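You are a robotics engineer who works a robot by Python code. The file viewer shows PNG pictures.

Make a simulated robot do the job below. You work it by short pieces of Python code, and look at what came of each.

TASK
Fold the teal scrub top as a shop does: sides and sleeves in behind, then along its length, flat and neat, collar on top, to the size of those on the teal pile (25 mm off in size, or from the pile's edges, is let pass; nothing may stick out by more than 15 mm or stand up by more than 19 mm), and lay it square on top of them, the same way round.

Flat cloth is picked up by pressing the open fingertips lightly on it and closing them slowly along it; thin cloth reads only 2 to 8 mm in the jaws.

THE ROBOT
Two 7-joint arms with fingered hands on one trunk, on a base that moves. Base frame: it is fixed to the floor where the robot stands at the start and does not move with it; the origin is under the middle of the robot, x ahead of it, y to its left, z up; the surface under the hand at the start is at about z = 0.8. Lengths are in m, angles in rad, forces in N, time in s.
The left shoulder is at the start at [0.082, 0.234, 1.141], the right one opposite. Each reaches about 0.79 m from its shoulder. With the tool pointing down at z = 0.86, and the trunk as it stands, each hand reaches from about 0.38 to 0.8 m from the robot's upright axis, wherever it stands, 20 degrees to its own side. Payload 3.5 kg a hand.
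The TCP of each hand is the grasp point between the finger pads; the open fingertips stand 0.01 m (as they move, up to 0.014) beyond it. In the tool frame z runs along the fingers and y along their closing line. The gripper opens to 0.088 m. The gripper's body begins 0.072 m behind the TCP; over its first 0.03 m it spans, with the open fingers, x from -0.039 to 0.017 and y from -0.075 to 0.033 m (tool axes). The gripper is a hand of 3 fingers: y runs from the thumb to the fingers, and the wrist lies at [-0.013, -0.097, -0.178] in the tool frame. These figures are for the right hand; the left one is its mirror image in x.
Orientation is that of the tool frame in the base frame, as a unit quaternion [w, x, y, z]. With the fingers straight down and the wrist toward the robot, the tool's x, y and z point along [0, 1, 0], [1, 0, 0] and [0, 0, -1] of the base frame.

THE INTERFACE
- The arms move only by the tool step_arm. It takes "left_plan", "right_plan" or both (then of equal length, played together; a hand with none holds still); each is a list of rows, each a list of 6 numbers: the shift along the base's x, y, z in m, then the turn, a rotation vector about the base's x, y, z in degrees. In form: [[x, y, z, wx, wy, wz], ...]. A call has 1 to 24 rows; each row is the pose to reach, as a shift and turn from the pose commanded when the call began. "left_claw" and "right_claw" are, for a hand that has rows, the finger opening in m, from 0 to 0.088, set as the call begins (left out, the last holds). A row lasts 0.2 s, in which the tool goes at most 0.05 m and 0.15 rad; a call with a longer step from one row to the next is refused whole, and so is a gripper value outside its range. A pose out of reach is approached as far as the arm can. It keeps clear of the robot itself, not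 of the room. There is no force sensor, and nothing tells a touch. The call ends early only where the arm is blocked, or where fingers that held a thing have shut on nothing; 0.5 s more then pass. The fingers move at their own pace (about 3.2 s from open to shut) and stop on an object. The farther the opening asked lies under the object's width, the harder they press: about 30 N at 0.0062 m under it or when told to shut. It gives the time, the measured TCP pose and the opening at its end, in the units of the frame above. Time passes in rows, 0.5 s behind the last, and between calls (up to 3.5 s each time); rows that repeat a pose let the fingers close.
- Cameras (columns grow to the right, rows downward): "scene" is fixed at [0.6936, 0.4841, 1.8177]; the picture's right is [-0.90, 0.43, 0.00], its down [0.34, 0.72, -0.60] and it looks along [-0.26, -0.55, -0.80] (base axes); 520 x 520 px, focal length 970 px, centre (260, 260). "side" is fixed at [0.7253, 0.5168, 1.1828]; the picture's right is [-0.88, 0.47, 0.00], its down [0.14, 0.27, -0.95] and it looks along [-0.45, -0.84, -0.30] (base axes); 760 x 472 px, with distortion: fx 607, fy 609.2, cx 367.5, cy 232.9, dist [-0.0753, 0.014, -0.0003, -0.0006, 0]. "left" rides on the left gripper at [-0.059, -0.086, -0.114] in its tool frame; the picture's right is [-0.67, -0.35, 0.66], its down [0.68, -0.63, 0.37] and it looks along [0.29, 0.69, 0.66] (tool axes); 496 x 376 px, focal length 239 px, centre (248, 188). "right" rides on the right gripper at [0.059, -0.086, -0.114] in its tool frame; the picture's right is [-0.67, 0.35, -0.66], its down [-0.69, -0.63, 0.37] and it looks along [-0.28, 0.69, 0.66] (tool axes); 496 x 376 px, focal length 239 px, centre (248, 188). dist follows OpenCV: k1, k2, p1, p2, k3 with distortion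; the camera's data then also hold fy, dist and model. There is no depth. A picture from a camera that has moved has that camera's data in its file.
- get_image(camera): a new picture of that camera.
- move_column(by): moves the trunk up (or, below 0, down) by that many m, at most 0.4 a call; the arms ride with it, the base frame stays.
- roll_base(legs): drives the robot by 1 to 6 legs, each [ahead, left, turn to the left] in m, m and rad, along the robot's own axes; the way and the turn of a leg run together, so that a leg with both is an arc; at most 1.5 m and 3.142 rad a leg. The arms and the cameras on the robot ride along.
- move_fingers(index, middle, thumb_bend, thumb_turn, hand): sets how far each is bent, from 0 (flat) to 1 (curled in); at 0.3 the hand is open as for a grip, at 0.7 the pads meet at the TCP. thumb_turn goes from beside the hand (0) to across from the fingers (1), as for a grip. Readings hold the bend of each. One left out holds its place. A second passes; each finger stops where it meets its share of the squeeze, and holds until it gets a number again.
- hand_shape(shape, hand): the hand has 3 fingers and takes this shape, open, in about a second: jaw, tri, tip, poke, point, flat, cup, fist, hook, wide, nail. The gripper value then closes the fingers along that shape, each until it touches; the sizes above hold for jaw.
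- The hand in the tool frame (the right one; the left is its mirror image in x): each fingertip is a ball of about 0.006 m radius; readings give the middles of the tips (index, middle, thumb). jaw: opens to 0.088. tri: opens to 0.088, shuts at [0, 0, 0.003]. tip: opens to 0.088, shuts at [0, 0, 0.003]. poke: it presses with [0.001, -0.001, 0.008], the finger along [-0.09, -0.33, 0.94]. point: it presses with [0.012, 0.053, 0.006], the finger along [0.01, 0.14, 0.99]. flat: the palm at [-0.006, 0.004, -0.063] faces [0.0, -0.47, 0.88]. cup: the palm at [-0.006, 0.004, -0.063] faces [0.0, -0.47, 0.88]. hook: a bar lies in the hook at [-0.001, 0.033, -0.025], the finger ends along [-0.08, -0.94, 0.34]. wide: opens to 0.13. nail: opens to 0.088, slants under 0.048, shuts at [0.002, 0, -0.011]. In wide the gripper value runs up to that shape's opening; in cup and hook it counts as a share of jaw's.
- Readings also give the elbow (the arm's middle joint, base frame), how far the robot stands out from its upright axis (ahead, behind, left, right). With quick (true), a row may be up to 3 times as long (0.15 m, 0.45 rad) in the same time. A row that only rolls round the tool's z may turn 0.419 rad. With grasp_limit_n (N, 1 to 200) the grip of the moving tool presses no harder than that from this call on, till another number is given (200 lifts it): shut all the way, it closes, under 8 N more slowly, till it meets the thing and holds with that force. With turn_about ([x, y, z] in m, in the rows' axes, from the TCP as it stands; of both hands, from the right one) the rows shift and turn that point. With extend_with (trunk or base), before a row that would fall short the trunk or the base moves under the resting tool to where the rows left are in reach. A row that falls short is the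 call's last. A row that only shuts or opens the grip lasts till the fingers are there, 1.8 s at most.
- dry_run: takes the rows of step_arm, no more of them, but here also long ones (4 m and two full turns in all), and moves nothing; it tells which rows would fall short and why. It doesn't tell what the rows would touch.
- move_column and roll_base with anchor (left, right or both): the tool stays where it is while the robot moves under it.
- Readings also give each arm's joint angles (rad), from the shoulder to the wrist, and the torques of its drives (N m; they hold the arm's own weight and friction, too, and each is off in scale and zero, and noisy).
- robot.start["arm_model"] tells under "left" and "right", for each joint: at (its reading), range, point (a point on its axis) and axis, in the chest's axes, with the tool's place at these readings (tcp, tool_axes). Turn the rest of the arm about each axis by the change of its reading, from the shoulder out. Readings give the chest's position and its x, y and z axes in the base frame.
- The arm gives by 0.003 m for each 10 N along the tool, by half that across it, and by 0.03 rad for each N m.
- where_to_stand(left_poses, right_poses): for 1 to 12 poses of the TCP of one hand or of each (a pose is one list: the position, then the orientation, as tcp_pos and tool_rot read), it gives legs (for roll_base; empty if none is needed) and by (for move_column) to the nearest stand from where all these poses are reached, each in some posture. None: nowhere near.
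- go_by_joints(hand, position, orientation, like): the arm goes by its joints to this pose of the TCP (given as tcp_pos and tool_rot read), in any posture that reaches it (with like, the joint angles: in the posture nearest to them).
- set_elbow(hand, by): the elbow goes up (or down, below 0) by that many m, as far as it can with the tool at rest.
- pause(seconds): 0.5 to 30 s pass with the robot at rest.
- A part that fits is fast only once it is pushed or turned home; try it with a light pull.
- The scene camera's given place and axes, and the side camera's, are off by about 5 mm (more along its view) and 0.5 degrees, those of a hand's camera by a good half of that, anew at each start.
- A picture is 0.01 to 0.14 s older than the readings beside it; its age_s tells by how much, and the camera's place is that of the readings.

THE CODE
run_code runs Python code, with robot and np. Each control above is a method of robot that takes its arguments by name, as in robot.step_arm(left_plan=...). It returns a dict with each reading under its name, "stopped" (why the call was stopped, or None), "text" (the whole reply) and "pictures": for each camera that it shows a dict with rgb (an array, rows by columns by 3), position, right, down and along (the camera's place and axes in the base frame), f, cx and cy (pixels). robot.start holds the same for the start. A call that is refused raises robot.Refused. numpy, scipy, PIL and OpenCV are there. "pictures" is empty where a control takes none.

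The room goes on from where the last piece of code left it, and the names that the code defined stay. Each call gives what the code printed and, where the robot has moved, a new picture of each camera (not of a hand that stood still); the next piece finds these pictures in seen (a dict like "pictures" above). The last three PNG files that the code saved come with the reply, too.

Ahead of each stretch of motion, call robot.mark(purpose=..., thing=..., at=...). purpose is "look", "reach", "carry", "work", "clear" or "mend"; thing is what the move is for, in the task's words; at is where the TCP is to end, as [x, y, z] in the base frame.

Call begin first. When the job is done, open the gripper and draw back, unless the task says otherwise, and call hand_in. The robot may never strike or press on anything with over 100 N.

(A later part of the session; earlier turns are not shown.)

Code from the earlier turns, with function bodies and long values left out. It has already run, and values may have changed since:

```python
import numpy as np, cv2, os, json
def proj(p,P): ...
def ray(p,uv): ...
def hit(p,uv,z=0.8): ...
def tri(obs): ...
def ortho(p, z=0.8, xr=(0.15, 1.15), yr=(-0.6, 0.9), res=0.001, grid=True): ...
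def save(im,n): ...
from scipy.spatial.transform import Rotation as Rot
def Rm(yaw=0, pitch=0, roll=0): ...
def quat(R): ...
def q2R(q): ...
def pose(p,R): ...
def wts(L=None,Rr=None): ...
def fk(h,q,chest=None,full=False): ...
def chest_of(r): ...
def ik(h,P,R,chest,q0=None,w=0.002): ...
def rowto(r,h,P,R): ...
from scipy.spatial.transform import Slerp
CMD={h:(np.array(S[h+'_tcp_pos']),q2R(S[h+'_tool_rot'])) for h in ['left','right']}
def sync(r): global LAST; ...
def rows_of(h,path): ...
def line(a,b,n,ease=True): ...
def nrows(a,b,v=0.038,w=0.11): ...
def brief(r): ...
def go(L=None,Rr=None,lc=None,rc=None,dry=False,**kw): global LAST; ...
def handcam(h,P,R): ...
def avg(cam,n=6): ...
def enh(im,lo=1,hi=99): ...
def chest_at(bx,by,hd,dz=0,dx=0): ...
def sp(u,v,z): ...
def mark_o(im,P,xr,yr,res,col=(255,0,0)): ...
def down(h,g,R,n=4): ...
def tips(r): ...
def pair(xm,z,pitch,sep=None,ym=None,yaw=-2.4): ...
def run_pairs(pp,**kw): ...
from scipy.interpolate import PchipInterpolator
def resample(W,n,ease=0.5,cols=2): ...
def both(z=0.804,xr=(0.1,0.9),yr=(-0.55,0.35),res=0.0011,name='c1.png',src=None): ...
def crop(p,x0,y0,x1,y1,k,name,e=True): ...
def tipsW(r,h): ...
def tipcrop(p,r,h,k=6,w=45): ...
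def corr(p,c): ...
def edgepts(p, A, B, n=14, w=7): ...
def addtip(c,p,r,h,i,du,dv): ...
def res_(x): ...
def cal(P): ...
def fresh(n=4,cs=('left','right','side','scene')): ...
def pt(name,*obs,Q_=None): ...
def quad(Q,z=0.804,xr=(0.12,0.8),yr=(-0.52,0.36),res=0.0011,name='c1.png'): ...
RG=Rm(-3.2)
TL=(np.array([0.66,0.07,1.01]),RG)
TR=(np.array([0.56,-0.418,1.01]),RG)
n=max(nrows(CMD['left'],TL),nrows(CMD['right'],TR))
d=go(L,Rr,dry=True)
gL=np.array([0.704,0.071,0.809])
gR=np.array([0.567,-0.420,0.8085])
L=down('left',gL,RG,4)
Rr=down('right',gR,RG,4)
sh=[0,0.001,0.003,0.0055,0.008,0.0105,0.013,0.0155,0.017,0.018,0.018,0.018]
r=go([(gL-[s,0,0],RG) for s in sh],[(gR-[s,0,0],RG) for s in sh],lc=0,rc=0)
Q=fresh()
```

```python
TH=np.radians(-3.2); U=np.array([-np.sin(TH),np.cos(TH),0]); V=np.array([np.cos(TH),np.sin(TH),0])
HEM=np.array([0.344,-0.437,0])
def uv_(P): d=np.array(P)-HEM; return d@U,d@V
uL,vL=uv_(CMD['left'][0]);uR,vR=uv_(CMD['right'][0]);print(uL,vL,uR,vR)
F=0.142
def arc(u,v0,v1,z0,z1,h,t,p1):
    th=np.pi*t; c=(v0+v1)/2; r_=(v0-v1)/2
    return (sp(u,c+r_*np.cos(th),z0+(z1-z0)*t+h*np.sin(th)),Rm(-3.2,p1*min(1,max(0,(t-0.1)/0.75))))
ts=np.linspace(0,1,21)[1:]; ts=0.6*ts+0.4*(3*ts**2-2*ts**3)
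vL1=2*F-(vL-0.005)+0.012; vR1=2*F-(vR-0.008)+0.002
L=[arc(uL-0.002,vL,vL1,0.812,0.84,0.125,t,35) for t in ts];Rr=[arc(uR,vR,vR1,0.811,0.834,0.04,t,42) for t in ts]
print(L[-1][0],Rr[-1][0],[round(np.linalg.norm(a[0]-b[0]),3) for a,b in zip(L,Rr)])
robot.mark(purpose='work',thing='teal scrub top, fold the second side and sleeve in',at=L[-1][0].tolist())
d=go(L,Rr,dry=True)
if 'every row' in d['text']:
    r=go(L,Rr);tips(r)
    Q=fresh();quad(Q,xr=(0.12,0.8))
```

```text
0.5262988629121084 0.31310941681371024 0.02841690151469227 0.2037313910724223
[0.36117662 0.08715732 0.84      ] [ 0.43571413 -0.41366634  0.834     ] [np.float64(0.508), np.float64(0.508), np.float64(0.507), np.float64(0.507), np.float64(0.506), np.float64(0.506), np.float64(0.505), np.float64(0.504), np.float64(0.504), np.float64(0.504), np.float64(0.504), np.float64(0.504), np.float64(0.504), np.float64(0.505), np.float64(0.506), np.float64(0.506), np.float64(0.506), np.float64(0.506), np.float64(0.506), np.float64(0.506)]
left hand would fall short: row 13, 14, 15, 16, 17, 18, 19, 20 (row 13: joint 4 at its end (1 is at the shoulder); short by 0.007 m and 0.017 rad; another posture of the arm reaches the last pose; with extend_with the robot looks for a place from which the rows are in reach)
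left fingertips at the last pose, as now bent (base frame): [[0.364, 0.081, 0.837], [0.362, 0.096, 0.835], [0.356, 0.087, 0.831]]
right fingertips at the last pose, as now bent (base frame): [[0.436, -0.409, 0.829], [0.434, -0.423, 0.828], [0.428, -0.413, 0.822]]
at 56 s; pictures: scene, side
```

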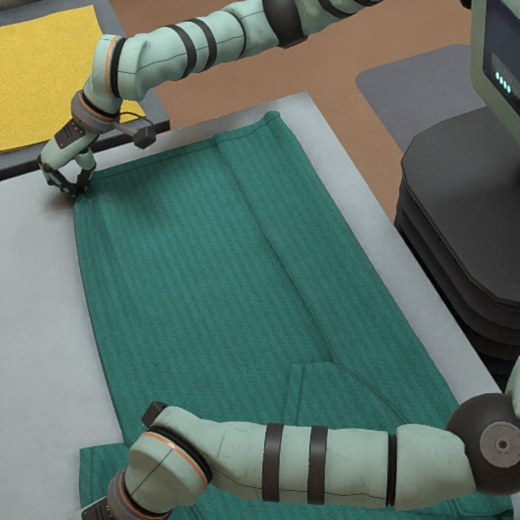

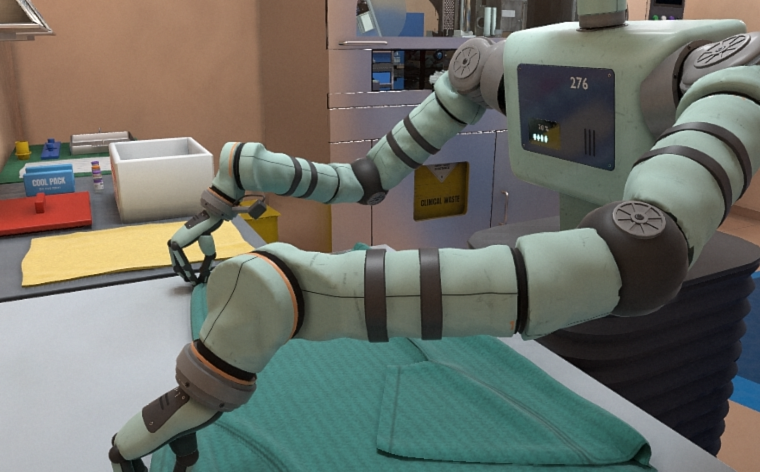

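```python
def ease(n,e=0.4):
    t=np.arange(1,n+1)/n; return (1-e)*t+e*(3*t**2-2*t**3)
t1=0.5*ease(10)
L=[arc(uL-0.002,vL,vL1,0.812,0.84,0.125,t,35) for t in t1];Rr=[arc(uR,vR,vR1,0.811,0.834,0.04,t,42) for t in t1]
robot.mark(purpose='work',thing='teal scrub top, fold the second side and sleeve in',at=[0.361,0.087,0.84])
r=go(L,Rr);tips(r)
```

```text
stopped: None t 58.9
  left [0.5237 0.0778 0.9495] w 0.0 q [ 0.89  1.08 -0.71  2.21  0.93 -1.62  1.66] elb [0.249, 0.352, 1.041] tq [9.53, 4.19, 5.22, 1.05, -0.14, -0.04, -0.02]
  right [ 0.4929 -0.4166  0.8608] w 0.0 q [ 0.24  0.68 -0.11  2.12  0.58 -1.28  0.92] elb [0.085, -0.529, 0.892] tq [6.06, 6.88, 4.34, 3.59, -0.16, 0.14, -0.05]
  base [-0.0227, -0.1024, -0.037] chest [0.0005, -0.1039, 1.1325] [0.9864, -0.0364, -0.1603] [-0.21, 0.244] [0.56, 0.24, 0.54, 0.5]
left [[-0.0053, 0.0023, 0.0034], [0.0096, -0.0023, 0.0032], [-0.0004, -0.0087, 0.0026]] [0.7, 0.72, 0.69, 1.0] [-0.07  0.52  0.23] [ 0.0002 -0.0003 -0.0015]
right [[0.0057, -0.003, 0.0015], [-0.0087, -0.0043, 0.0017], [-0.0005, -0.0114, 0.002]] [0.72, 0.73, 0.63, 1.0] [ 0.12 -0.13  0.08] [ 0.0005  0.0002 -0.0017]
at 59 s; pictures: scene, right, left, side
```

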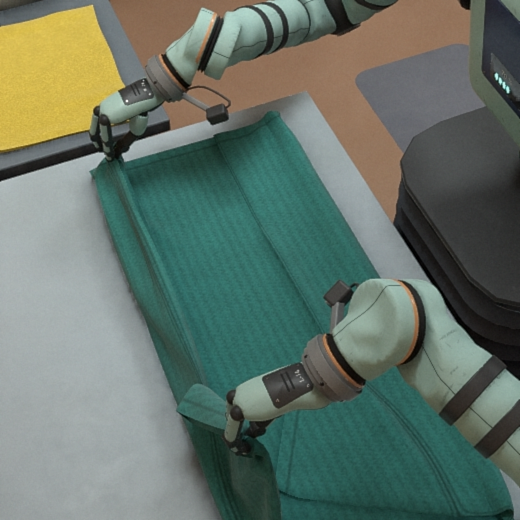

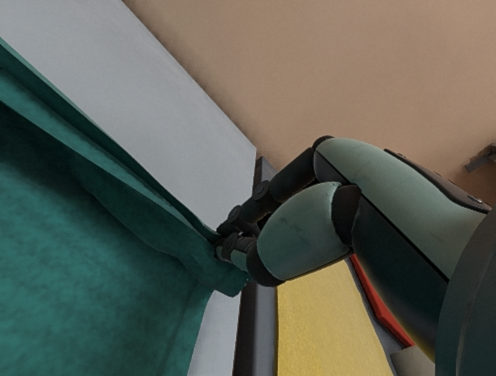

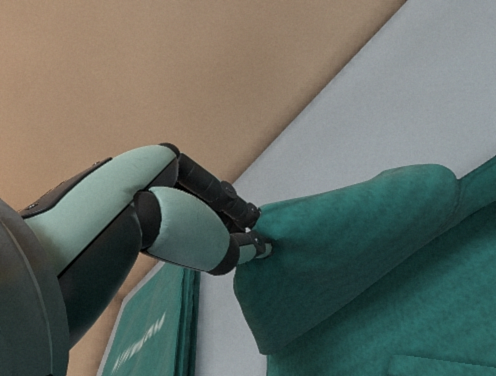

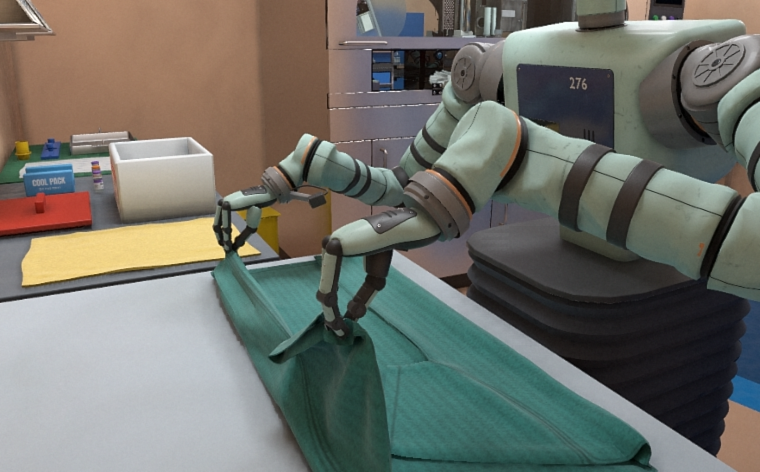

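```python
r=robot.roll_base(legs=[[-0.14,0,0]],anchor='both');brief(r);sync(r)
t2=0.5+0.5*ease(11)
L=[arc(uL-0.002,vL,vL1,0.812,0.84,0.125,t,38) for t in t2];Rr=[arc(uR,vR,vR1,0.811,0.834,0.04,t,42) for t in t2]
d=go(L,Rr,dry=True)
if 'every row' in d['text'] and not r['stopped']:
    r=go(L,Rr);tips(r)
    Q=fresh();quad(Q,xr=(0.12,0.8))
```

```text
stopped: None t 63.3
  left [0.5225 0.0774 0.949 ] w 0.0 q [ 1.12  0.87 -0.78  1.6   0.87 -1.29  1.29] elb [0.166, 0.294, 1.046] tq [12.59, 4.56, 5.79, 1.53, -0.16, 0.08, 0.01]
  right [ 0.4915 -0.4167  0.8606] w 0.0 q [ 0.65  0.62 -0.21  1.55  0.58 -1.08  0.75] elb [0.06, -0.492, 0.924] tq [10.54, 7.03, 4.63, 3.8, -0.18, 0.29, -0.05]
  base [-0.1579, -0.0958, -0.037] chest [-0.1396, -0.0988, 1.133] [0.9863, -0.0371, -0.1607] [-0.211, 0.244] [0.7, 0.26, 0.48, 0.46]
every row is in reach
left fingertips at the last pose, as now bent (base frame): [[0.364, 0.082, 0.839], [0.362, 0.097, 0.837], [0.356, 0.087, 0.833]]
right fingertips at the last pose, as now bent (base frame): [[0.435, -0.409, 0.831], [0.433, -0.422, 0.83], [0.428, -0.413, 0.826]]
!! left off target [ 0.0176 -0.0015  0.0517]
clock: 65.6
left_tcp_pos: [0.3788, 0.0857, 0.8917]
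left_tool_rot: [0.236, 0.688, 0.649, 0.223]
left_width: 0.0
left_shape: jaw
left_bend: [0.7, 0.72, 0.69, 1.0]
left_fingertips: [[-0.0053, 0.0023, 0.0034], [0.0096, -0.0023, 0.0032], [-0.0004, -0.0087, 0.0026]]
left_joint angles: [0.559, 0.984, -0.763, 2.21, 0.094, -1.323, 1.728]
left_joint torques: [4.92, 4.42, 4.67, 3.25, -0.24, -0.12, 0.02]
left_elbow: [0.049, 0.36, 0.97]
right_tcp_pos: [0.4424, -0.414, 0.8469]
right_tool_rot: [0.257, 0.68, 0.642, 0.244]
right_width: 0.0
right_shape: jaw
right_bend: [0.72, 0.73, 0.63, 1.0]
right_fingertips: 
!! right off target [ 0.0067 -0.0003  0.0129]
clock: 65.6
left_tcp_pos: [0.3788, 0.0857, 0.8917]
left_tool_rot: [0.236, 0.688, 0.649, 0.223]
left_width: 0.0
left_shape: jaw
left_bend: [0.7, 0.72, 0.69, 1.0]
left_fingertips: [[-0.0053, 0.0023, 0.0034], [0.0096, -0.0023, 0.0032], [-0.0004, -0.0087, 0.0026]]
left_joint angles: [0.559, 0.984, -0.763, 2.21, 0.094, -1.323, 1.728]
left_joint torques: [4.92, 4.42, 4.67, 3.25, -0.24, -0.12, 0.02]
left_elbow: [0.049, 0.36, 0.97]
right_tcp_pos: [0.4424, -0.414, 0.8469]
right_tool_rot: [0.257, 0.68, 0.642, 0.244]
right_width: 0.0
right_shape: jaw
right_bend: [0.72, 0.73, 0.63, 1.0]
right_fingertips: 
stopped: stopped in row 9 (left hand): the arm was blocked; the commanded pose is now the measured one t 65.6
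  left [0.3788 0.0857 0.8917] w 0.0 q [ 0.56  0.98 -0.76  2.21  0.09 -1.32  1.73] elb [0.049, 0.36, 0.97] tq [4.92, 4.42, 4.67, 3.25, -0.24, -0.12, 0.02]
  right [ 0.4424 -0.414   0.8469] w 0.0 q [ 0.33  0.5  -0.13  1.76  0.07 -0.65  0.79] elb [-0.029, -0.477, 0.869] tq [6.84, 5.87, 4.1, 5.04, -0.09, 0.21, -0.01]
  base [-0.1578, -0.0959, -0.037] chest [-0.1388, -0.099, 1.1328] [0.9861, -0.0372, -0.1617] [-0.211, 0.244] [0.63, 0.26, 0.54, 0.44]
left [[-0.0053, 0.0023, 0.0034], [0.0096, -0.0023, 0.0032], [-0.0004, -0.0087, 0.0026]] [0.7, 0.72, 0.69, 1.0] [0. 0. 0.] [0. 0. 0.]
right [[0.0053, -0.0028, 0.0012], [-0.0087, -0.0043, 0.0017], [0.0001, -0.011, 0.0017]] [0.72, 0.73, 0.63, 1.0] [0. 0. 0.] [0. 0. 0.]
at 66 s; pictures: scene, right, left, side, c1.png
```

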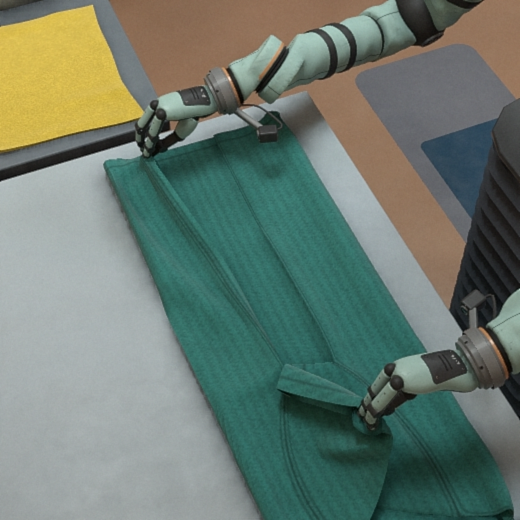

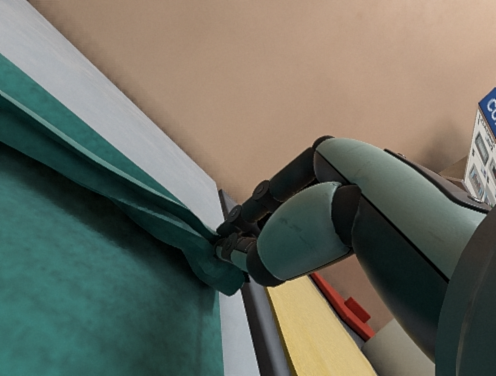

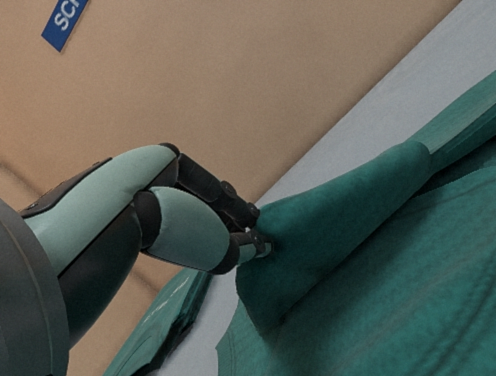

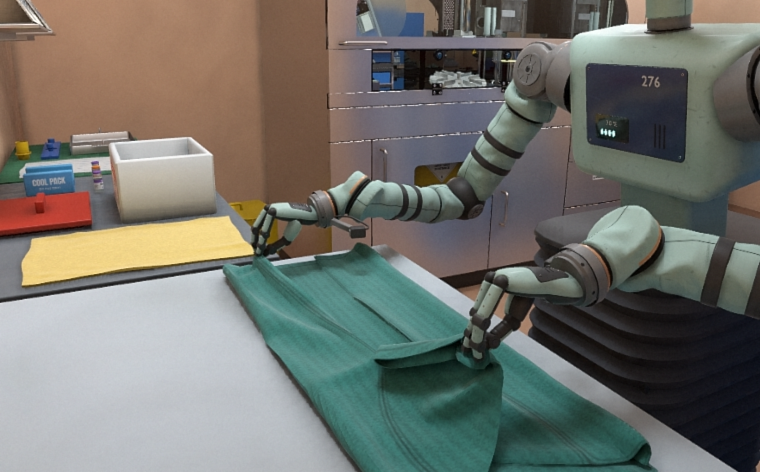

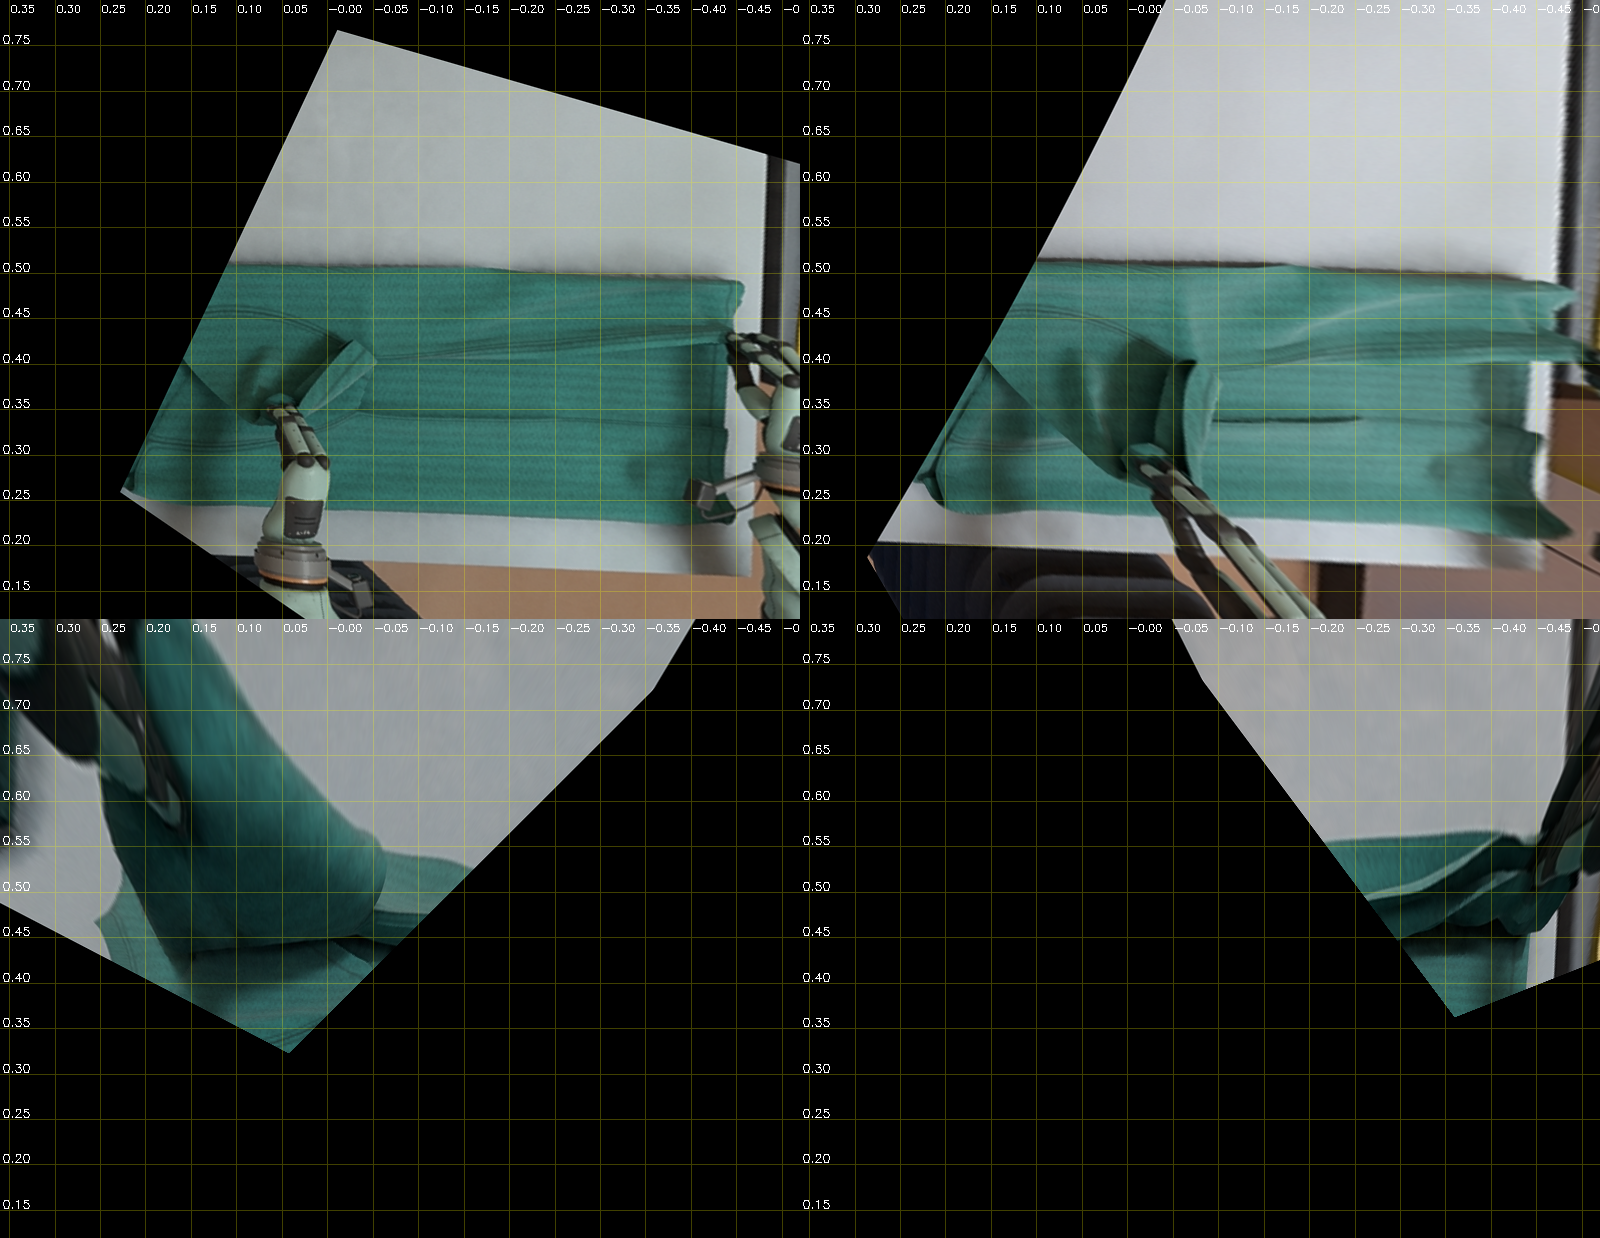

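```python
robot.mark(purpose='mend',thing='teal scrub top, finish the second side fold after the stop',at=[0.35,0.087,0.836])
r=robot.set_elbow(hand='left',by=0.13); brief(r); LAST=r
TL=(sp(uL-0.002,vL1-0.014,0.836),Rm(-3.2,38));TR=(sp(uR,vR1-0.008,0.832),Rm(-3.2,42))
L=line(CMD['left'],TL,5);Rr=line(CMD['right'],TR,5)
d=go(L,Rr,dry=True)
if 'every row' in d['text']:
    r=go(L,Rr);tips(r)
    Q=fresh();both(src=Q,xr=(0.12,0.7))
```

```text
stopped: None t 67.5
  left [0.3784 0.0864 0.8927] w 0.0 q [ 1.19  1.21 -1.54  2.22  0.16 -1.51  2.36] elb [0.123, 0.361, 1.098] tq [8.36, 4.21, 5.01, 1.67, -0.25, -0.3, 0.0]
  right [ 0.4416 -0.4135  0.8476] w 0.0 q [ 0.33  0.5  -0.13  1.76  0.07 -0.64  0.79] elb [-0.028, -0.477, 0.87] tq [7.34, 5.82, 4.12, 4.86, -0.09, 0.23, -0.01]
  base [-0.1579, -0.0959, -0.037] chest [-0.1405, -0.0986, 1.1333] [0.9865, -0.0371, -0.1598] [-0.211, 0.244] [0.62, 0.26, 0.54, 0.44]
every row is in reach
left fingertips at the last pose, as now bent (base frame): [[0.35, 0.082, 0.836], [0.348, 0.097, 0.833], [0.342, 0.088, 0.829]]
right fingertips at the last pose, as now bent (base frame): [[0.425, -0.408, 0.831], [0.424, -0.422, 0.829], [0.42, -0.413, 0.825]]
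stopped: None t 70.1
  left [0.3472 0.0875 0.8372] w 0.0 q [ 1.06  1.14 -1.61  2.19  0.01 -1.59  2.46] elb [0.116, 0.358, 1.061] tq [8.36, 3.88, 4.36, 1.98, -0.23, -0.3, 0.0]
  right [ 0.427  -0.4129  0.8328] w 0.0 q [ 0.27  0.48 -0.12  1.78  0.01 -0.6   0.78] elb [-0.046, -0.472, 0.862] tq [6.88, 5.33, 3.73, 4.79, -0.15, 0.27, -0.01]
  base [-0.1579, -0.0959, -0.037] chest [-0.1405, -0.0986, 1.1328] [0.9864, -0.0372, -0.1601] [-0.211, 0.244] [0.61, 0.26, 0.54, 0.44]
left [[-0.0053, 0.0023, 0.0034], [0.0098, -0.0019, 0.0044], [-0.0004, -0.0087, 0.0026]] [0.7, 0.72, 0.69, 1.0] [-0.04  0.18 -0.16] [ 0.     -0.0004  0.0012]
right [[0.0053, -0.0028, 0.0012], [-0.0087, -0.0043, 0.0017], [0.0001, -0.011, 0.0017]] [0.72, 0.73, 0.63, 1.0] [-0.01  0.05  0.07] [-0.0007  0.0003  0.0008]
at 70 s; pictures: scene, right, left, side, c1.png
```

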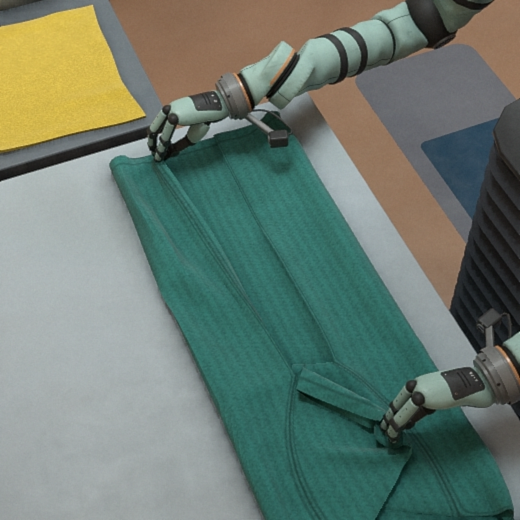

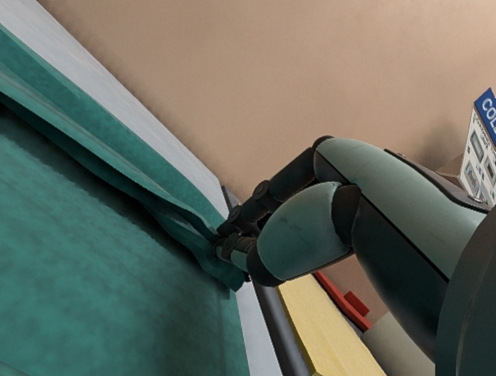

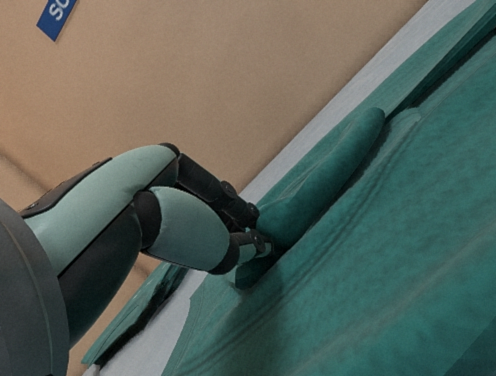

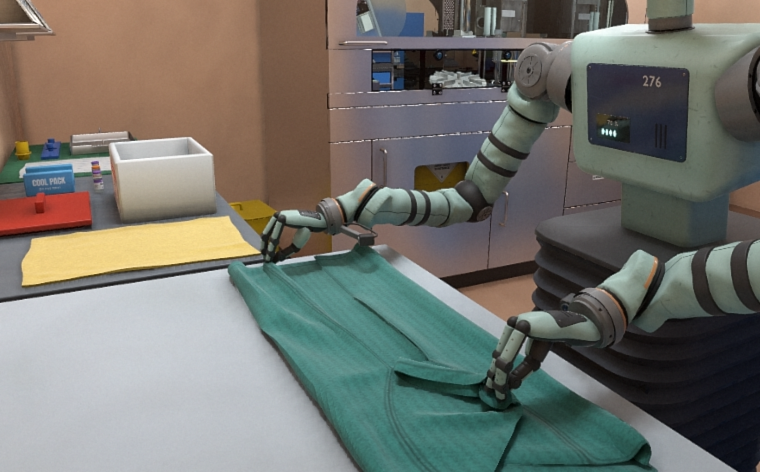

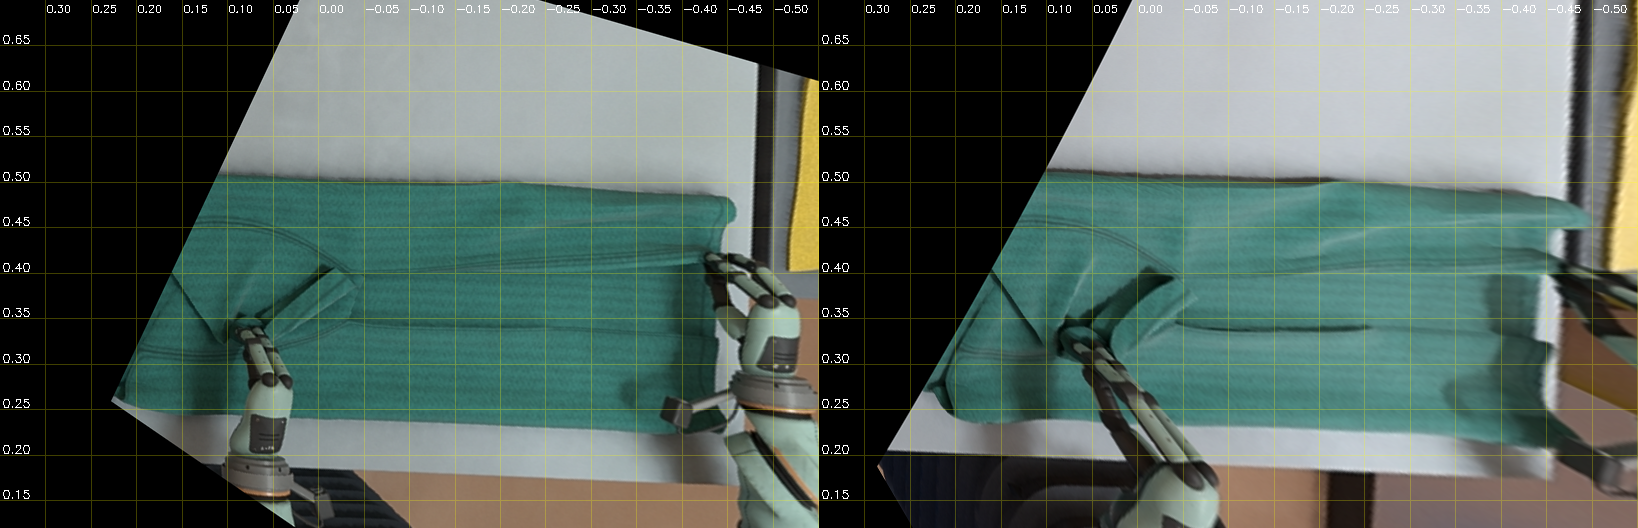

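```python
robot.mark(purpose='clear',thing='teal scrub top',at=[0.33,0.09,0.93])
def retreat(h,offs,pitches):
    P,R=CMD[h]; return [(P+np.array([dx,0,dz]),Rm(-3.2,p)) for (dx,dz),p in zip(offs,pitches)]
offs=[(0,0.001),(0,0.002),(0,0.003),(0,0.004),(0,0.005),(-0.003,0.006),(-0.009,0.009),(-0.018,0.016),(-0.026,0.03),(-0.03,0.05),(-0.027,0.072),(-0.02,0.09),(-0.012,0.10)]
fr=np.array([1,1,1,1,1,1,1,1,0.92,0.78,0.6,0.42,0.3])
L=retreat('left',offs,38*fr);Rr=retreat('right',offs,42*fr)
d=go(L,Rr,dry=True)
if 'every row' in d['text']:
    r=go(L,Rr,lc=0.04,rc=0.04);tips(r)
    Q=fresh();quad(Q,xr=(0.12,0.7));crop(Q['side'],200,220,690,472,3,'c2.png')
```

```text
every row is in reach
left fingertips at the last pose, as now bent (base frame): [[0.337, 0.082, 0.935], [0.334, 0.097, 0.933], [0.327, 0.088, 0.933]]
right fingertips at the last pose, as now bent (base frame): [[0.412, -0.408, 0.932], [0.411, -0.422, 0.931], [0.404, -0.413, 0.929]]
stopped: None t 73.2
  left [0.3352 0.0873 0.9381] w 0.0409 q [ 1.48  1.36 -1.46  2.35  1.   -1.39  2.  ] elb [0.114, 0.369, 1.176] tq [8.93, 3.38, 5.13, 0.25, -0.18, -0.05, 0.03]
  right [ 0.4151 -0.4128  0.9331] w 0.04 q [ 0.64  0.69 -0.09  1.9   0.98 -1.7   0.97] elb [0.053, -0.515, 0.938] tq [9.36, 6.31, 4.74, 3.36, -0.24, 0.13, -0.01]
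  base [-0.1579, -0.0958, -0.037] chest [-0.14, -0.0987, 1.1336] [0.9864, -0.0372, -0.16] [-0.211, 0.244] [0.64, 0.26, 0.55, 0.48]
left [[-0.0049, 0.0262, 0.0029], [0.0088, 0.0257, 0.0037], [-0.0002, -0.0268, 0.002]] [0.52, 0.52, 0.5, 1.0] [-0.25  0.12 -0.  ] [ 0.     -0.0006  0.0021]
right [[0.0049, 0.0255, 0.003], [-0.009, 0.0263, 0.0042], [-0.0004, -0.0275, 0.0021]] [0.52, 0.51, 0.51, 1.0] [-0.21  0.18 -0.  ] [-0.0006  0.0004  0.0011]
at 73 s; pictures: scene, right, left, side, c1.png, c2.png
```

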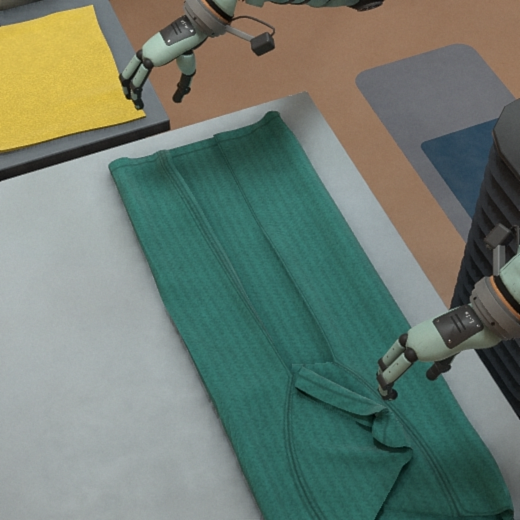

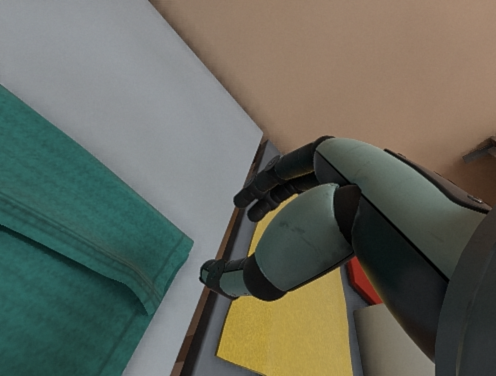

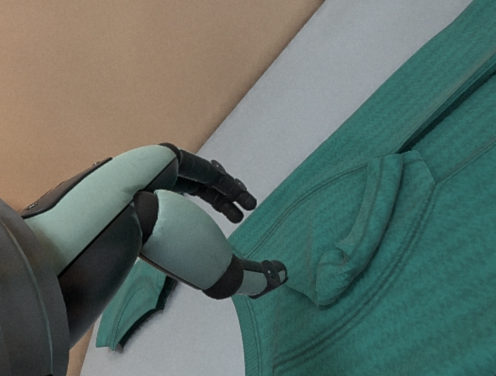

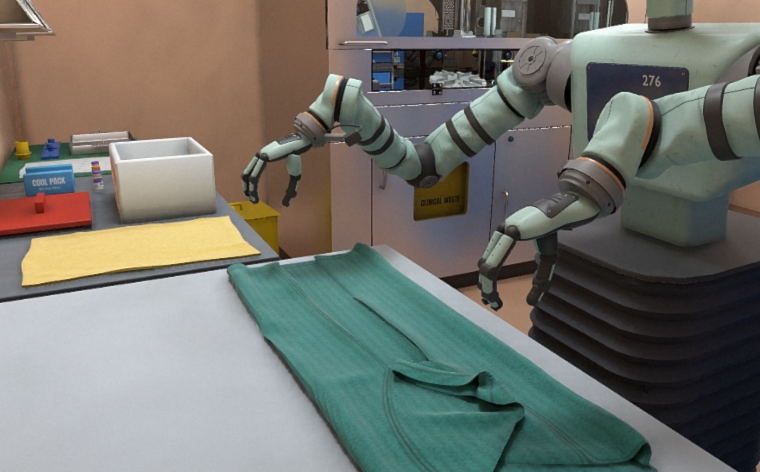

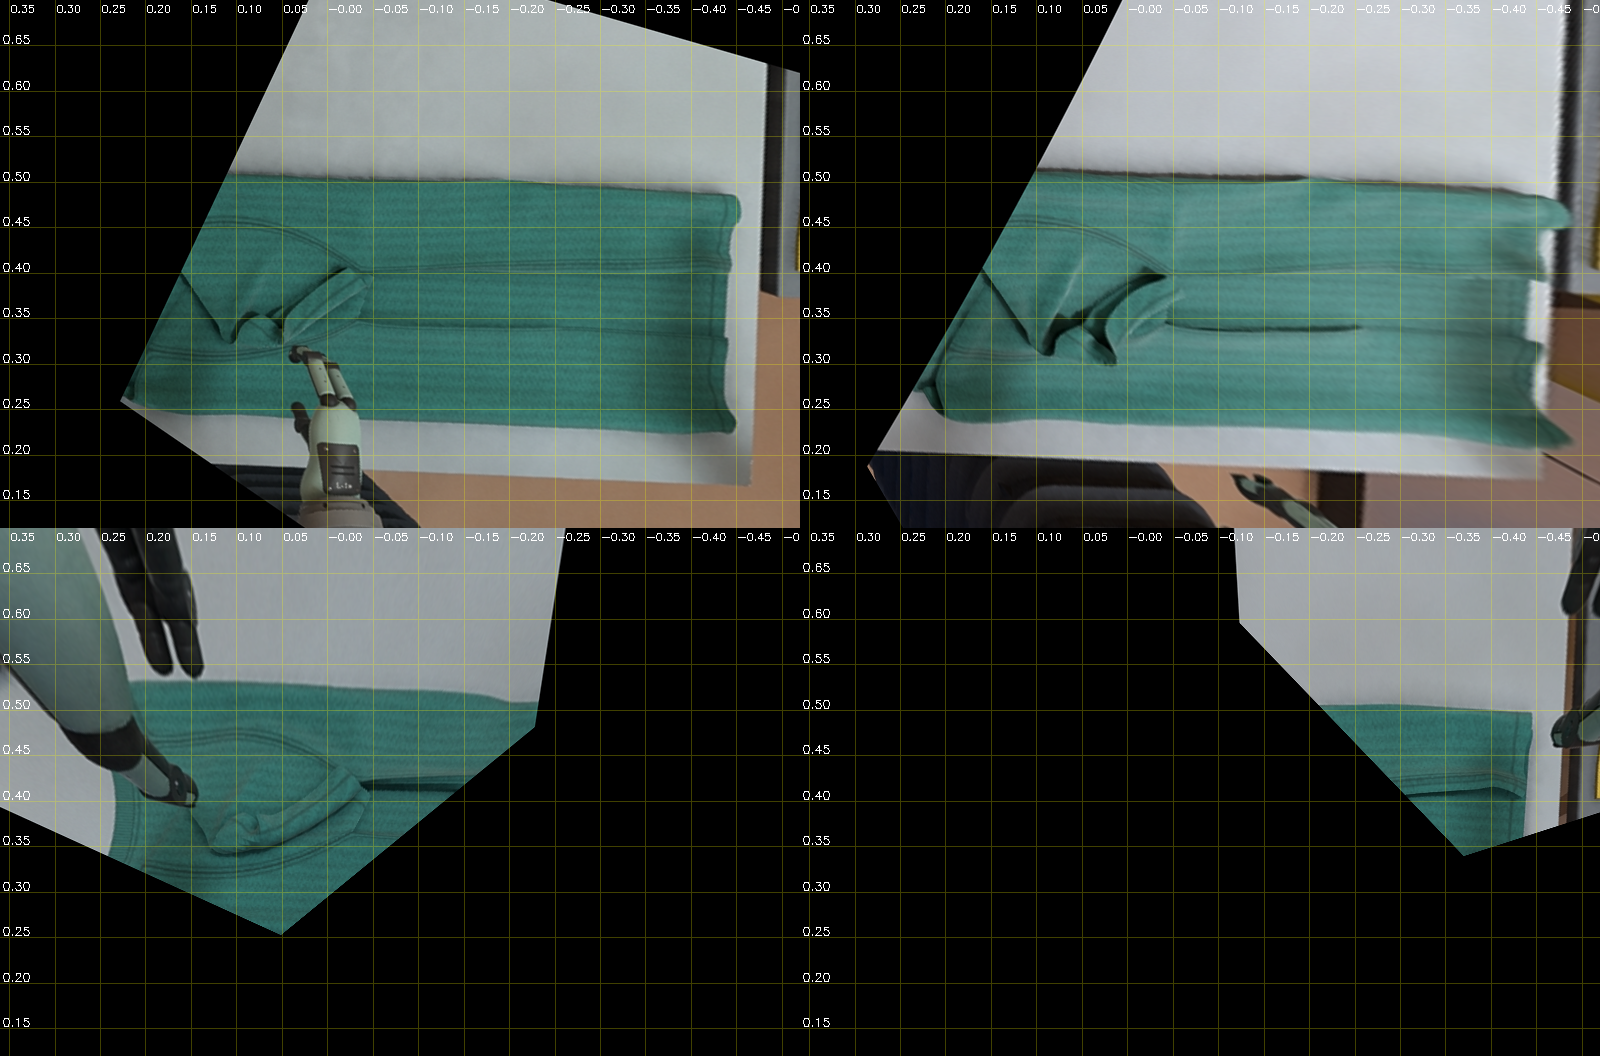

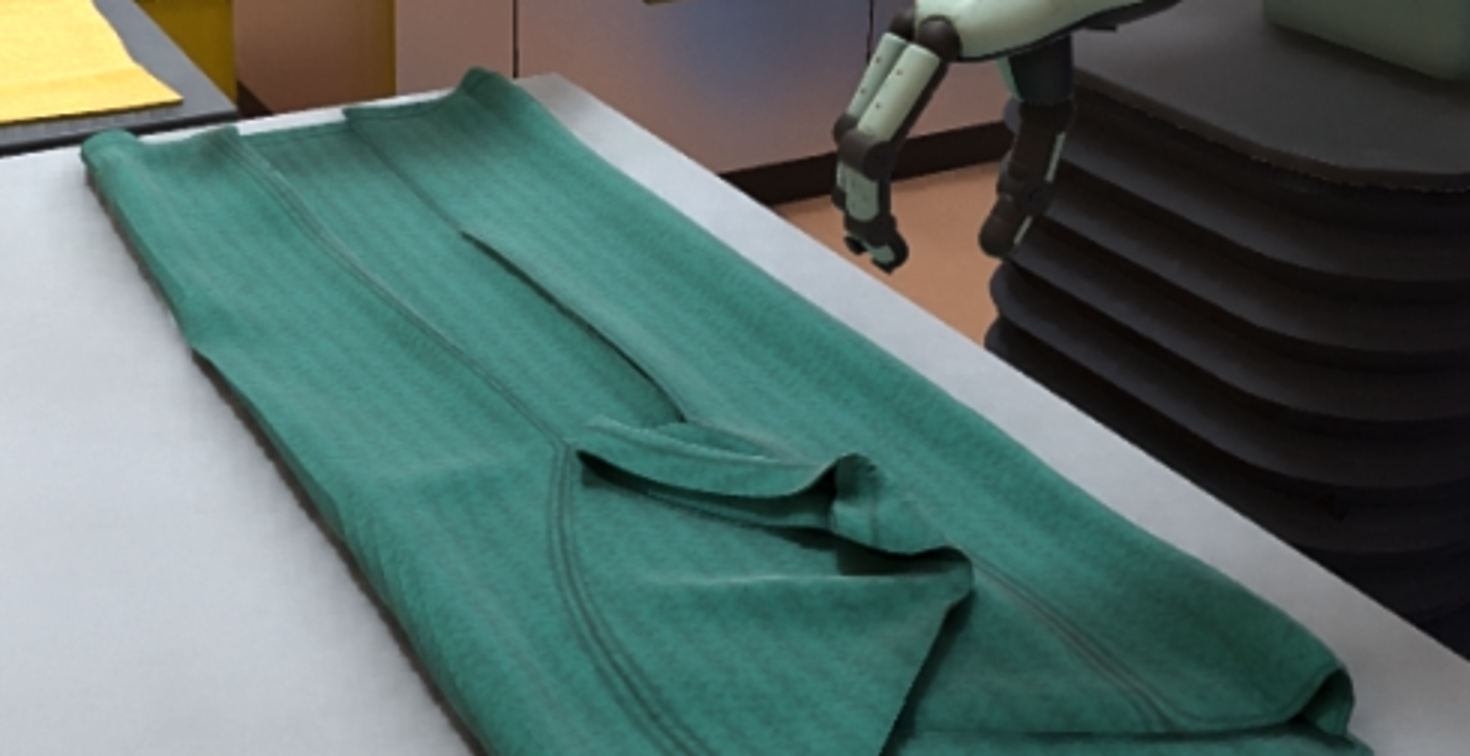

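```python
Q5=Q
a=crop(Q['side'],370,335,550,455,5,None);b=crop(Q['scene'],270,345,450,505,5,None);c=crop(Q['left'],270,130,450,320,5,None)
im=np.zeros((1400,1800,3),np.uint8);im[:600,:900]=a;im[600:,:900]=b;im[:950,900:]=c
save(im,'c1.png')
```

```text
at 73 s; pictures: c1.png
```

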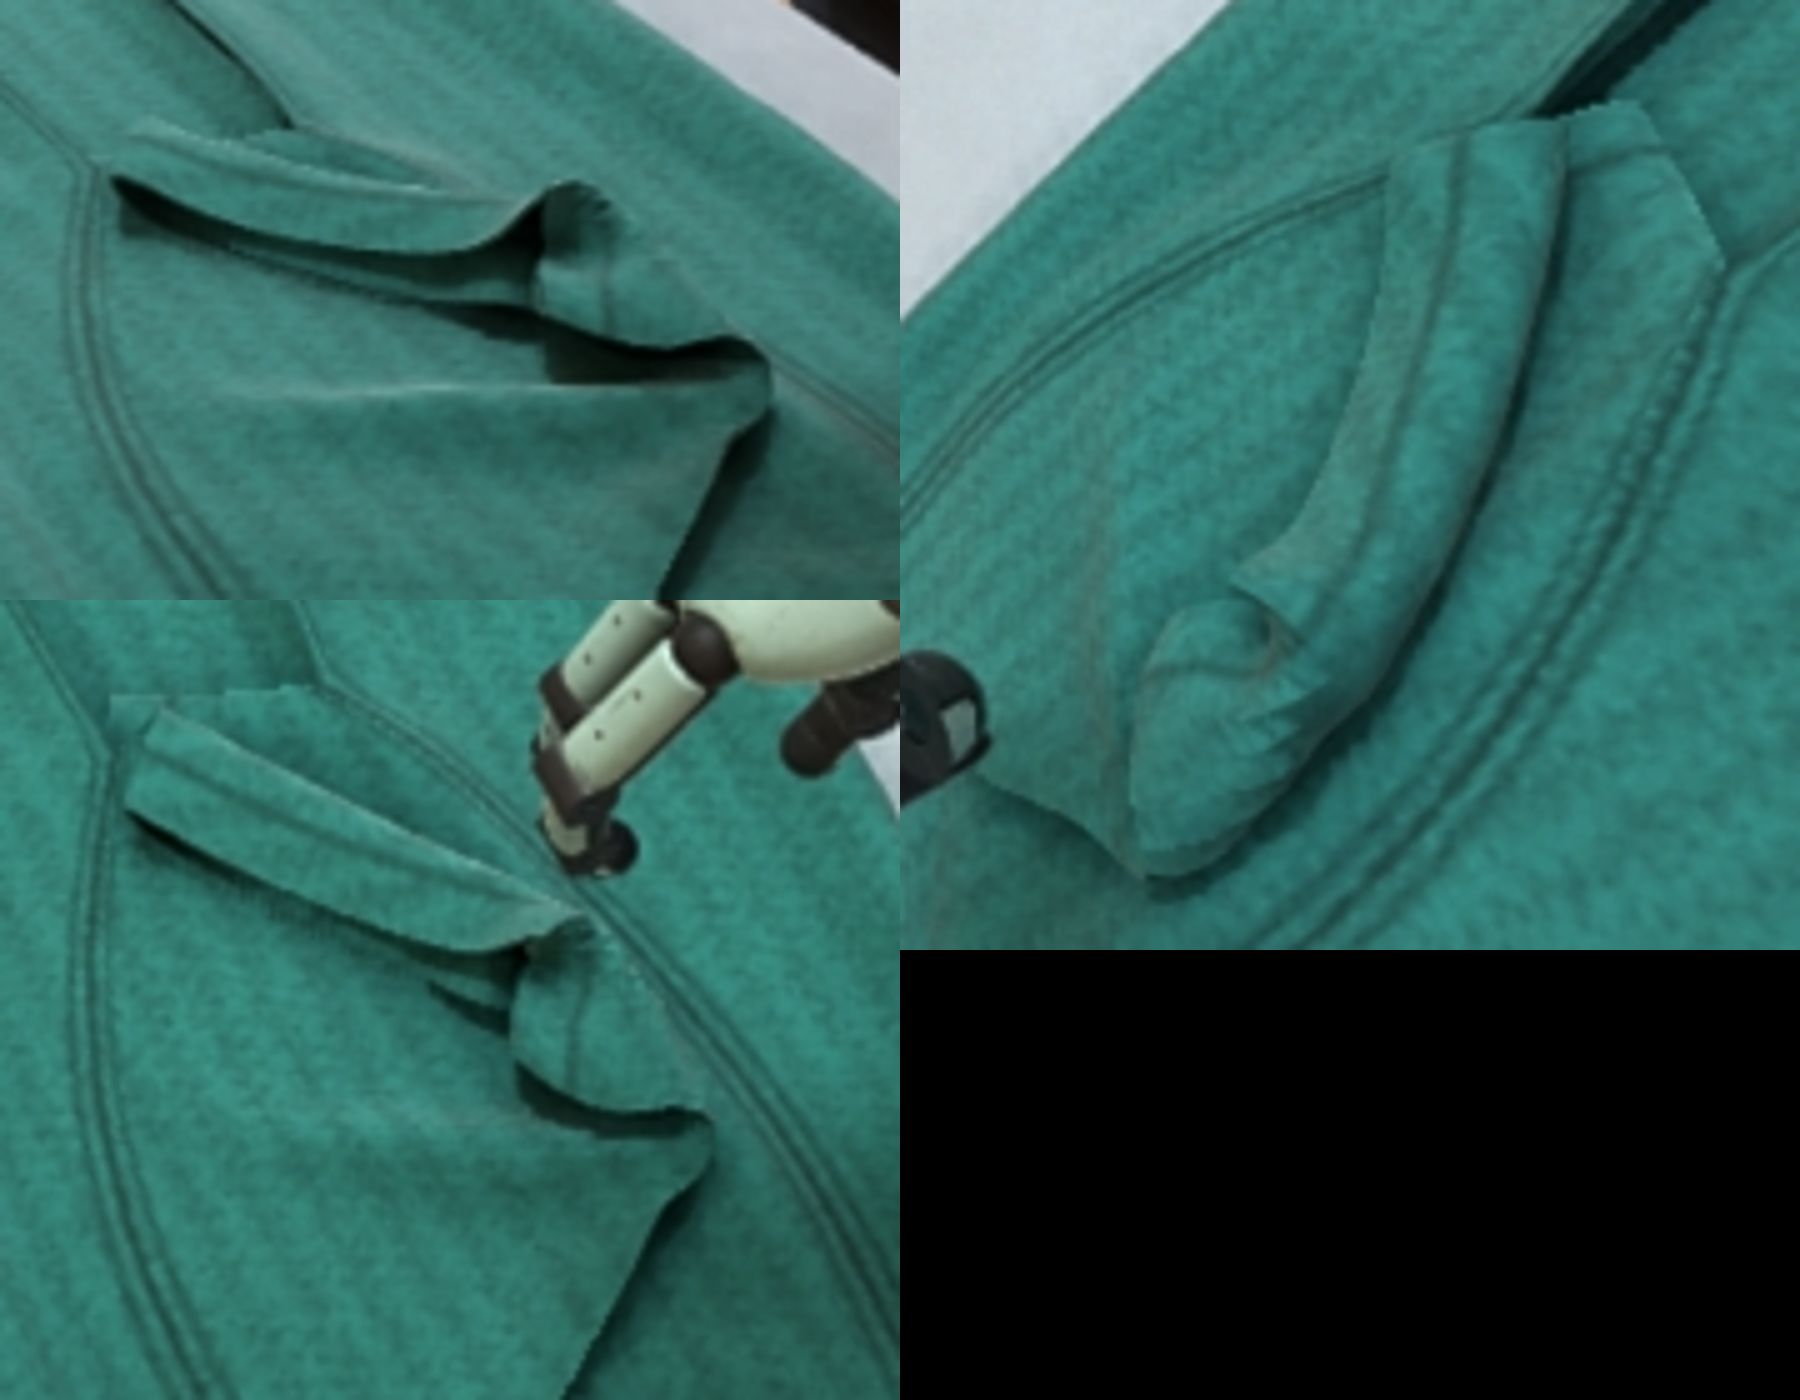

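```python
sd=lambda u,v:('side',(370+u/5-.5,335+v/5-.5)); sc=lambda u,v:('scene',(270+u/5-.5,345+(v-600)/5-.5)); lf=lambda u,v:('left',(270+(u-900)/5-.5,130+v/5-.5))
pt('cuff low corner',sd(111,177),sc(126,808),lf(1393,157))
pt('cuff peak',sd(548,188),sc(530,940),lf(1230,575))
pt('sleeve tip',sd(531,305),sc(517,1060),lf(1150,660))
pt('upper bend',sd(765,355),sc(712,1125),lf(1140,878))
pt('first armpit',sd(293,127),sc(322,683),lf(1730,275))
pt('second armpit',sd(88,168),sc(105,755))
pt('first cuff corner',sc(112,697),lf(1630,100))
pt('hem far loop',('side',(238,263)),('scene',(119,157)),('right',(194,243)))
pt('hem ridge',('side',(277,261.5)),('scene',(165,150)),('right',(152,317)))
```

```text
cuff low corner [ 0.4155 -0.0083  0.8289] [0.0021 0.0026 0.0011]
cuff peak [0.3541 0.069  0.8488] [0.0015 0.0017 0.0009]
sleeve tip [0.3664 0.089  0.8339] [0.0056 0.0028 0.006 ]
upper bend [0.3341 0.1179 0.8298] [0.0019 0.0023 0.001 ]
first armpit [ 0.3557 -0.0236  0.818 ] [0.0023 0.0031 0.0015]
second armpit [ 0.4082 -0.0319  0.815 ] [0.0011 0.0011]
first cuff corner [ 0.3987 -0.0438  0.815 ] [0.001 0.001]
hem far loop [ 0.4718 -0.4333  0.8276] [0.0038 0.0009 0.0036]
hem ridge [ 0.4018 -0.4342  0.8129] [0.002  0.0028 0.0012]
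at 73 s; pictures: none, as the robot has not moved
```

```python
def curve(ws,n,e=0.5):
    # ws: list of (P,R); smooth path through them
    P=np.array([w[0] for w in ws],float); Rs=Rot.from_matrix([w[1] for w in ws])
    dl=[max(np.linalg.norm(P[i+1]-P[i]),0.3*(Rs[i+1]*Rs[i].inv()).magnitude(),1e-5) for i in range(len(ws)-1)]
    s=np.r_[0,np.cumsum(dl)]; f=PchipInterpolator(s,P); sl=Slerp(s,Rs)
    return [(f(t*s[-1]),sl(min(t*s[-1],s[-1])).as_matrix()) for t in ease(n,e)]
RS=Rm(-56,0,-12)
print('tool z',RS[:,2],'tool x',RS[:,0])
sL=np.array([0.415,0.062,0.8235]); pR=np.array([0.441,-0.410,0.816])
L=curve([CMD['left'],(np.array([0.405,0.066,0.88]),Rm(-48,2,-10)),(sL+[0,0,0.02],RS),(sL,RS)],13)
Rr=curve([CMD['right'],(pR+[0,0,0.04],Rm(-3.2)),(pR,Rm(-3.2))],13)
robot.mark(purpose='reach',thing='teal scrub top, curled cuff and far fold',at=sL.tolist())
d=go(L,Rr,dry=True)
if 'every row' in d['text']:
    r=go(L,Rr,lc=0.065,rc=0.062);tips(r)
```

```text
tool z [-0.1723666  -0.11626274 -0.9781476 ] tool x [ 0.81092111  0.5469732  -0.20791169]
every row is in reach
left fingertips at the last pose, as now bent (base frame): [[0.425, 0.037, 0.823], [0.436, 0.045, 0.82], [0.399, 0.084, 0.823]]
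right fingertips at the last pose, as now bent (base frame): [[0.466, -0.406, 0.814], [0.465, -0.42, 0.813], [0.413, -0.409, 0.815]]
stopped: None t 76.9
  left [0.4149 0.0616 0.8251] w 0.0627 q [ 1.3   1.01 -1.37  1.35  2.29 -0.85 -0.34] elb [0.167, 0.311, 1.094] tq [12.65, 4.58, 5.54, -0.16, 0.33, 0.14, -0.02]
  right [ 0.4396 -0.4099  0.8175] w 0.0605 q [ 0.68  0.6  -0.21  1.52  0.92 -1.53  0.82] elb [0.069, -0.488, 0.928] tq [11.29, 6.81, 4.6, 3.85, -0.08, 0.19, -0.1]
  base [-0.1579, -0.0959, -0.037] chest [-0.1396, -0.0987, 1.1332] [0.9863, -0.0371, -0.1607] [-0.211, 0.244] [0.67, 0.26, 0.49, 0.45]
left [[-0.0055, 0.0376, 0.0035], [0.0094, 0.0392, 0.0026], [-0.0003, -0.0387, 0.0016]] [0.41, 0.4, 0.42, 0.99] [-0.03  0.37  0.15] [-0.0001 -0.0004  0.0016]
right [[0.0053, 0.037, 0.0026], [-0.0092, 0.0358, 0.0046], [0.0004, -0.0382, 0.0015]] [0.42, 0.42, 0.43, 0.99] [ 0.16 -0.    0.12] [-0.0014  0.0001  0.0015]
at 77 s; pictures: scene, right, left, side
```

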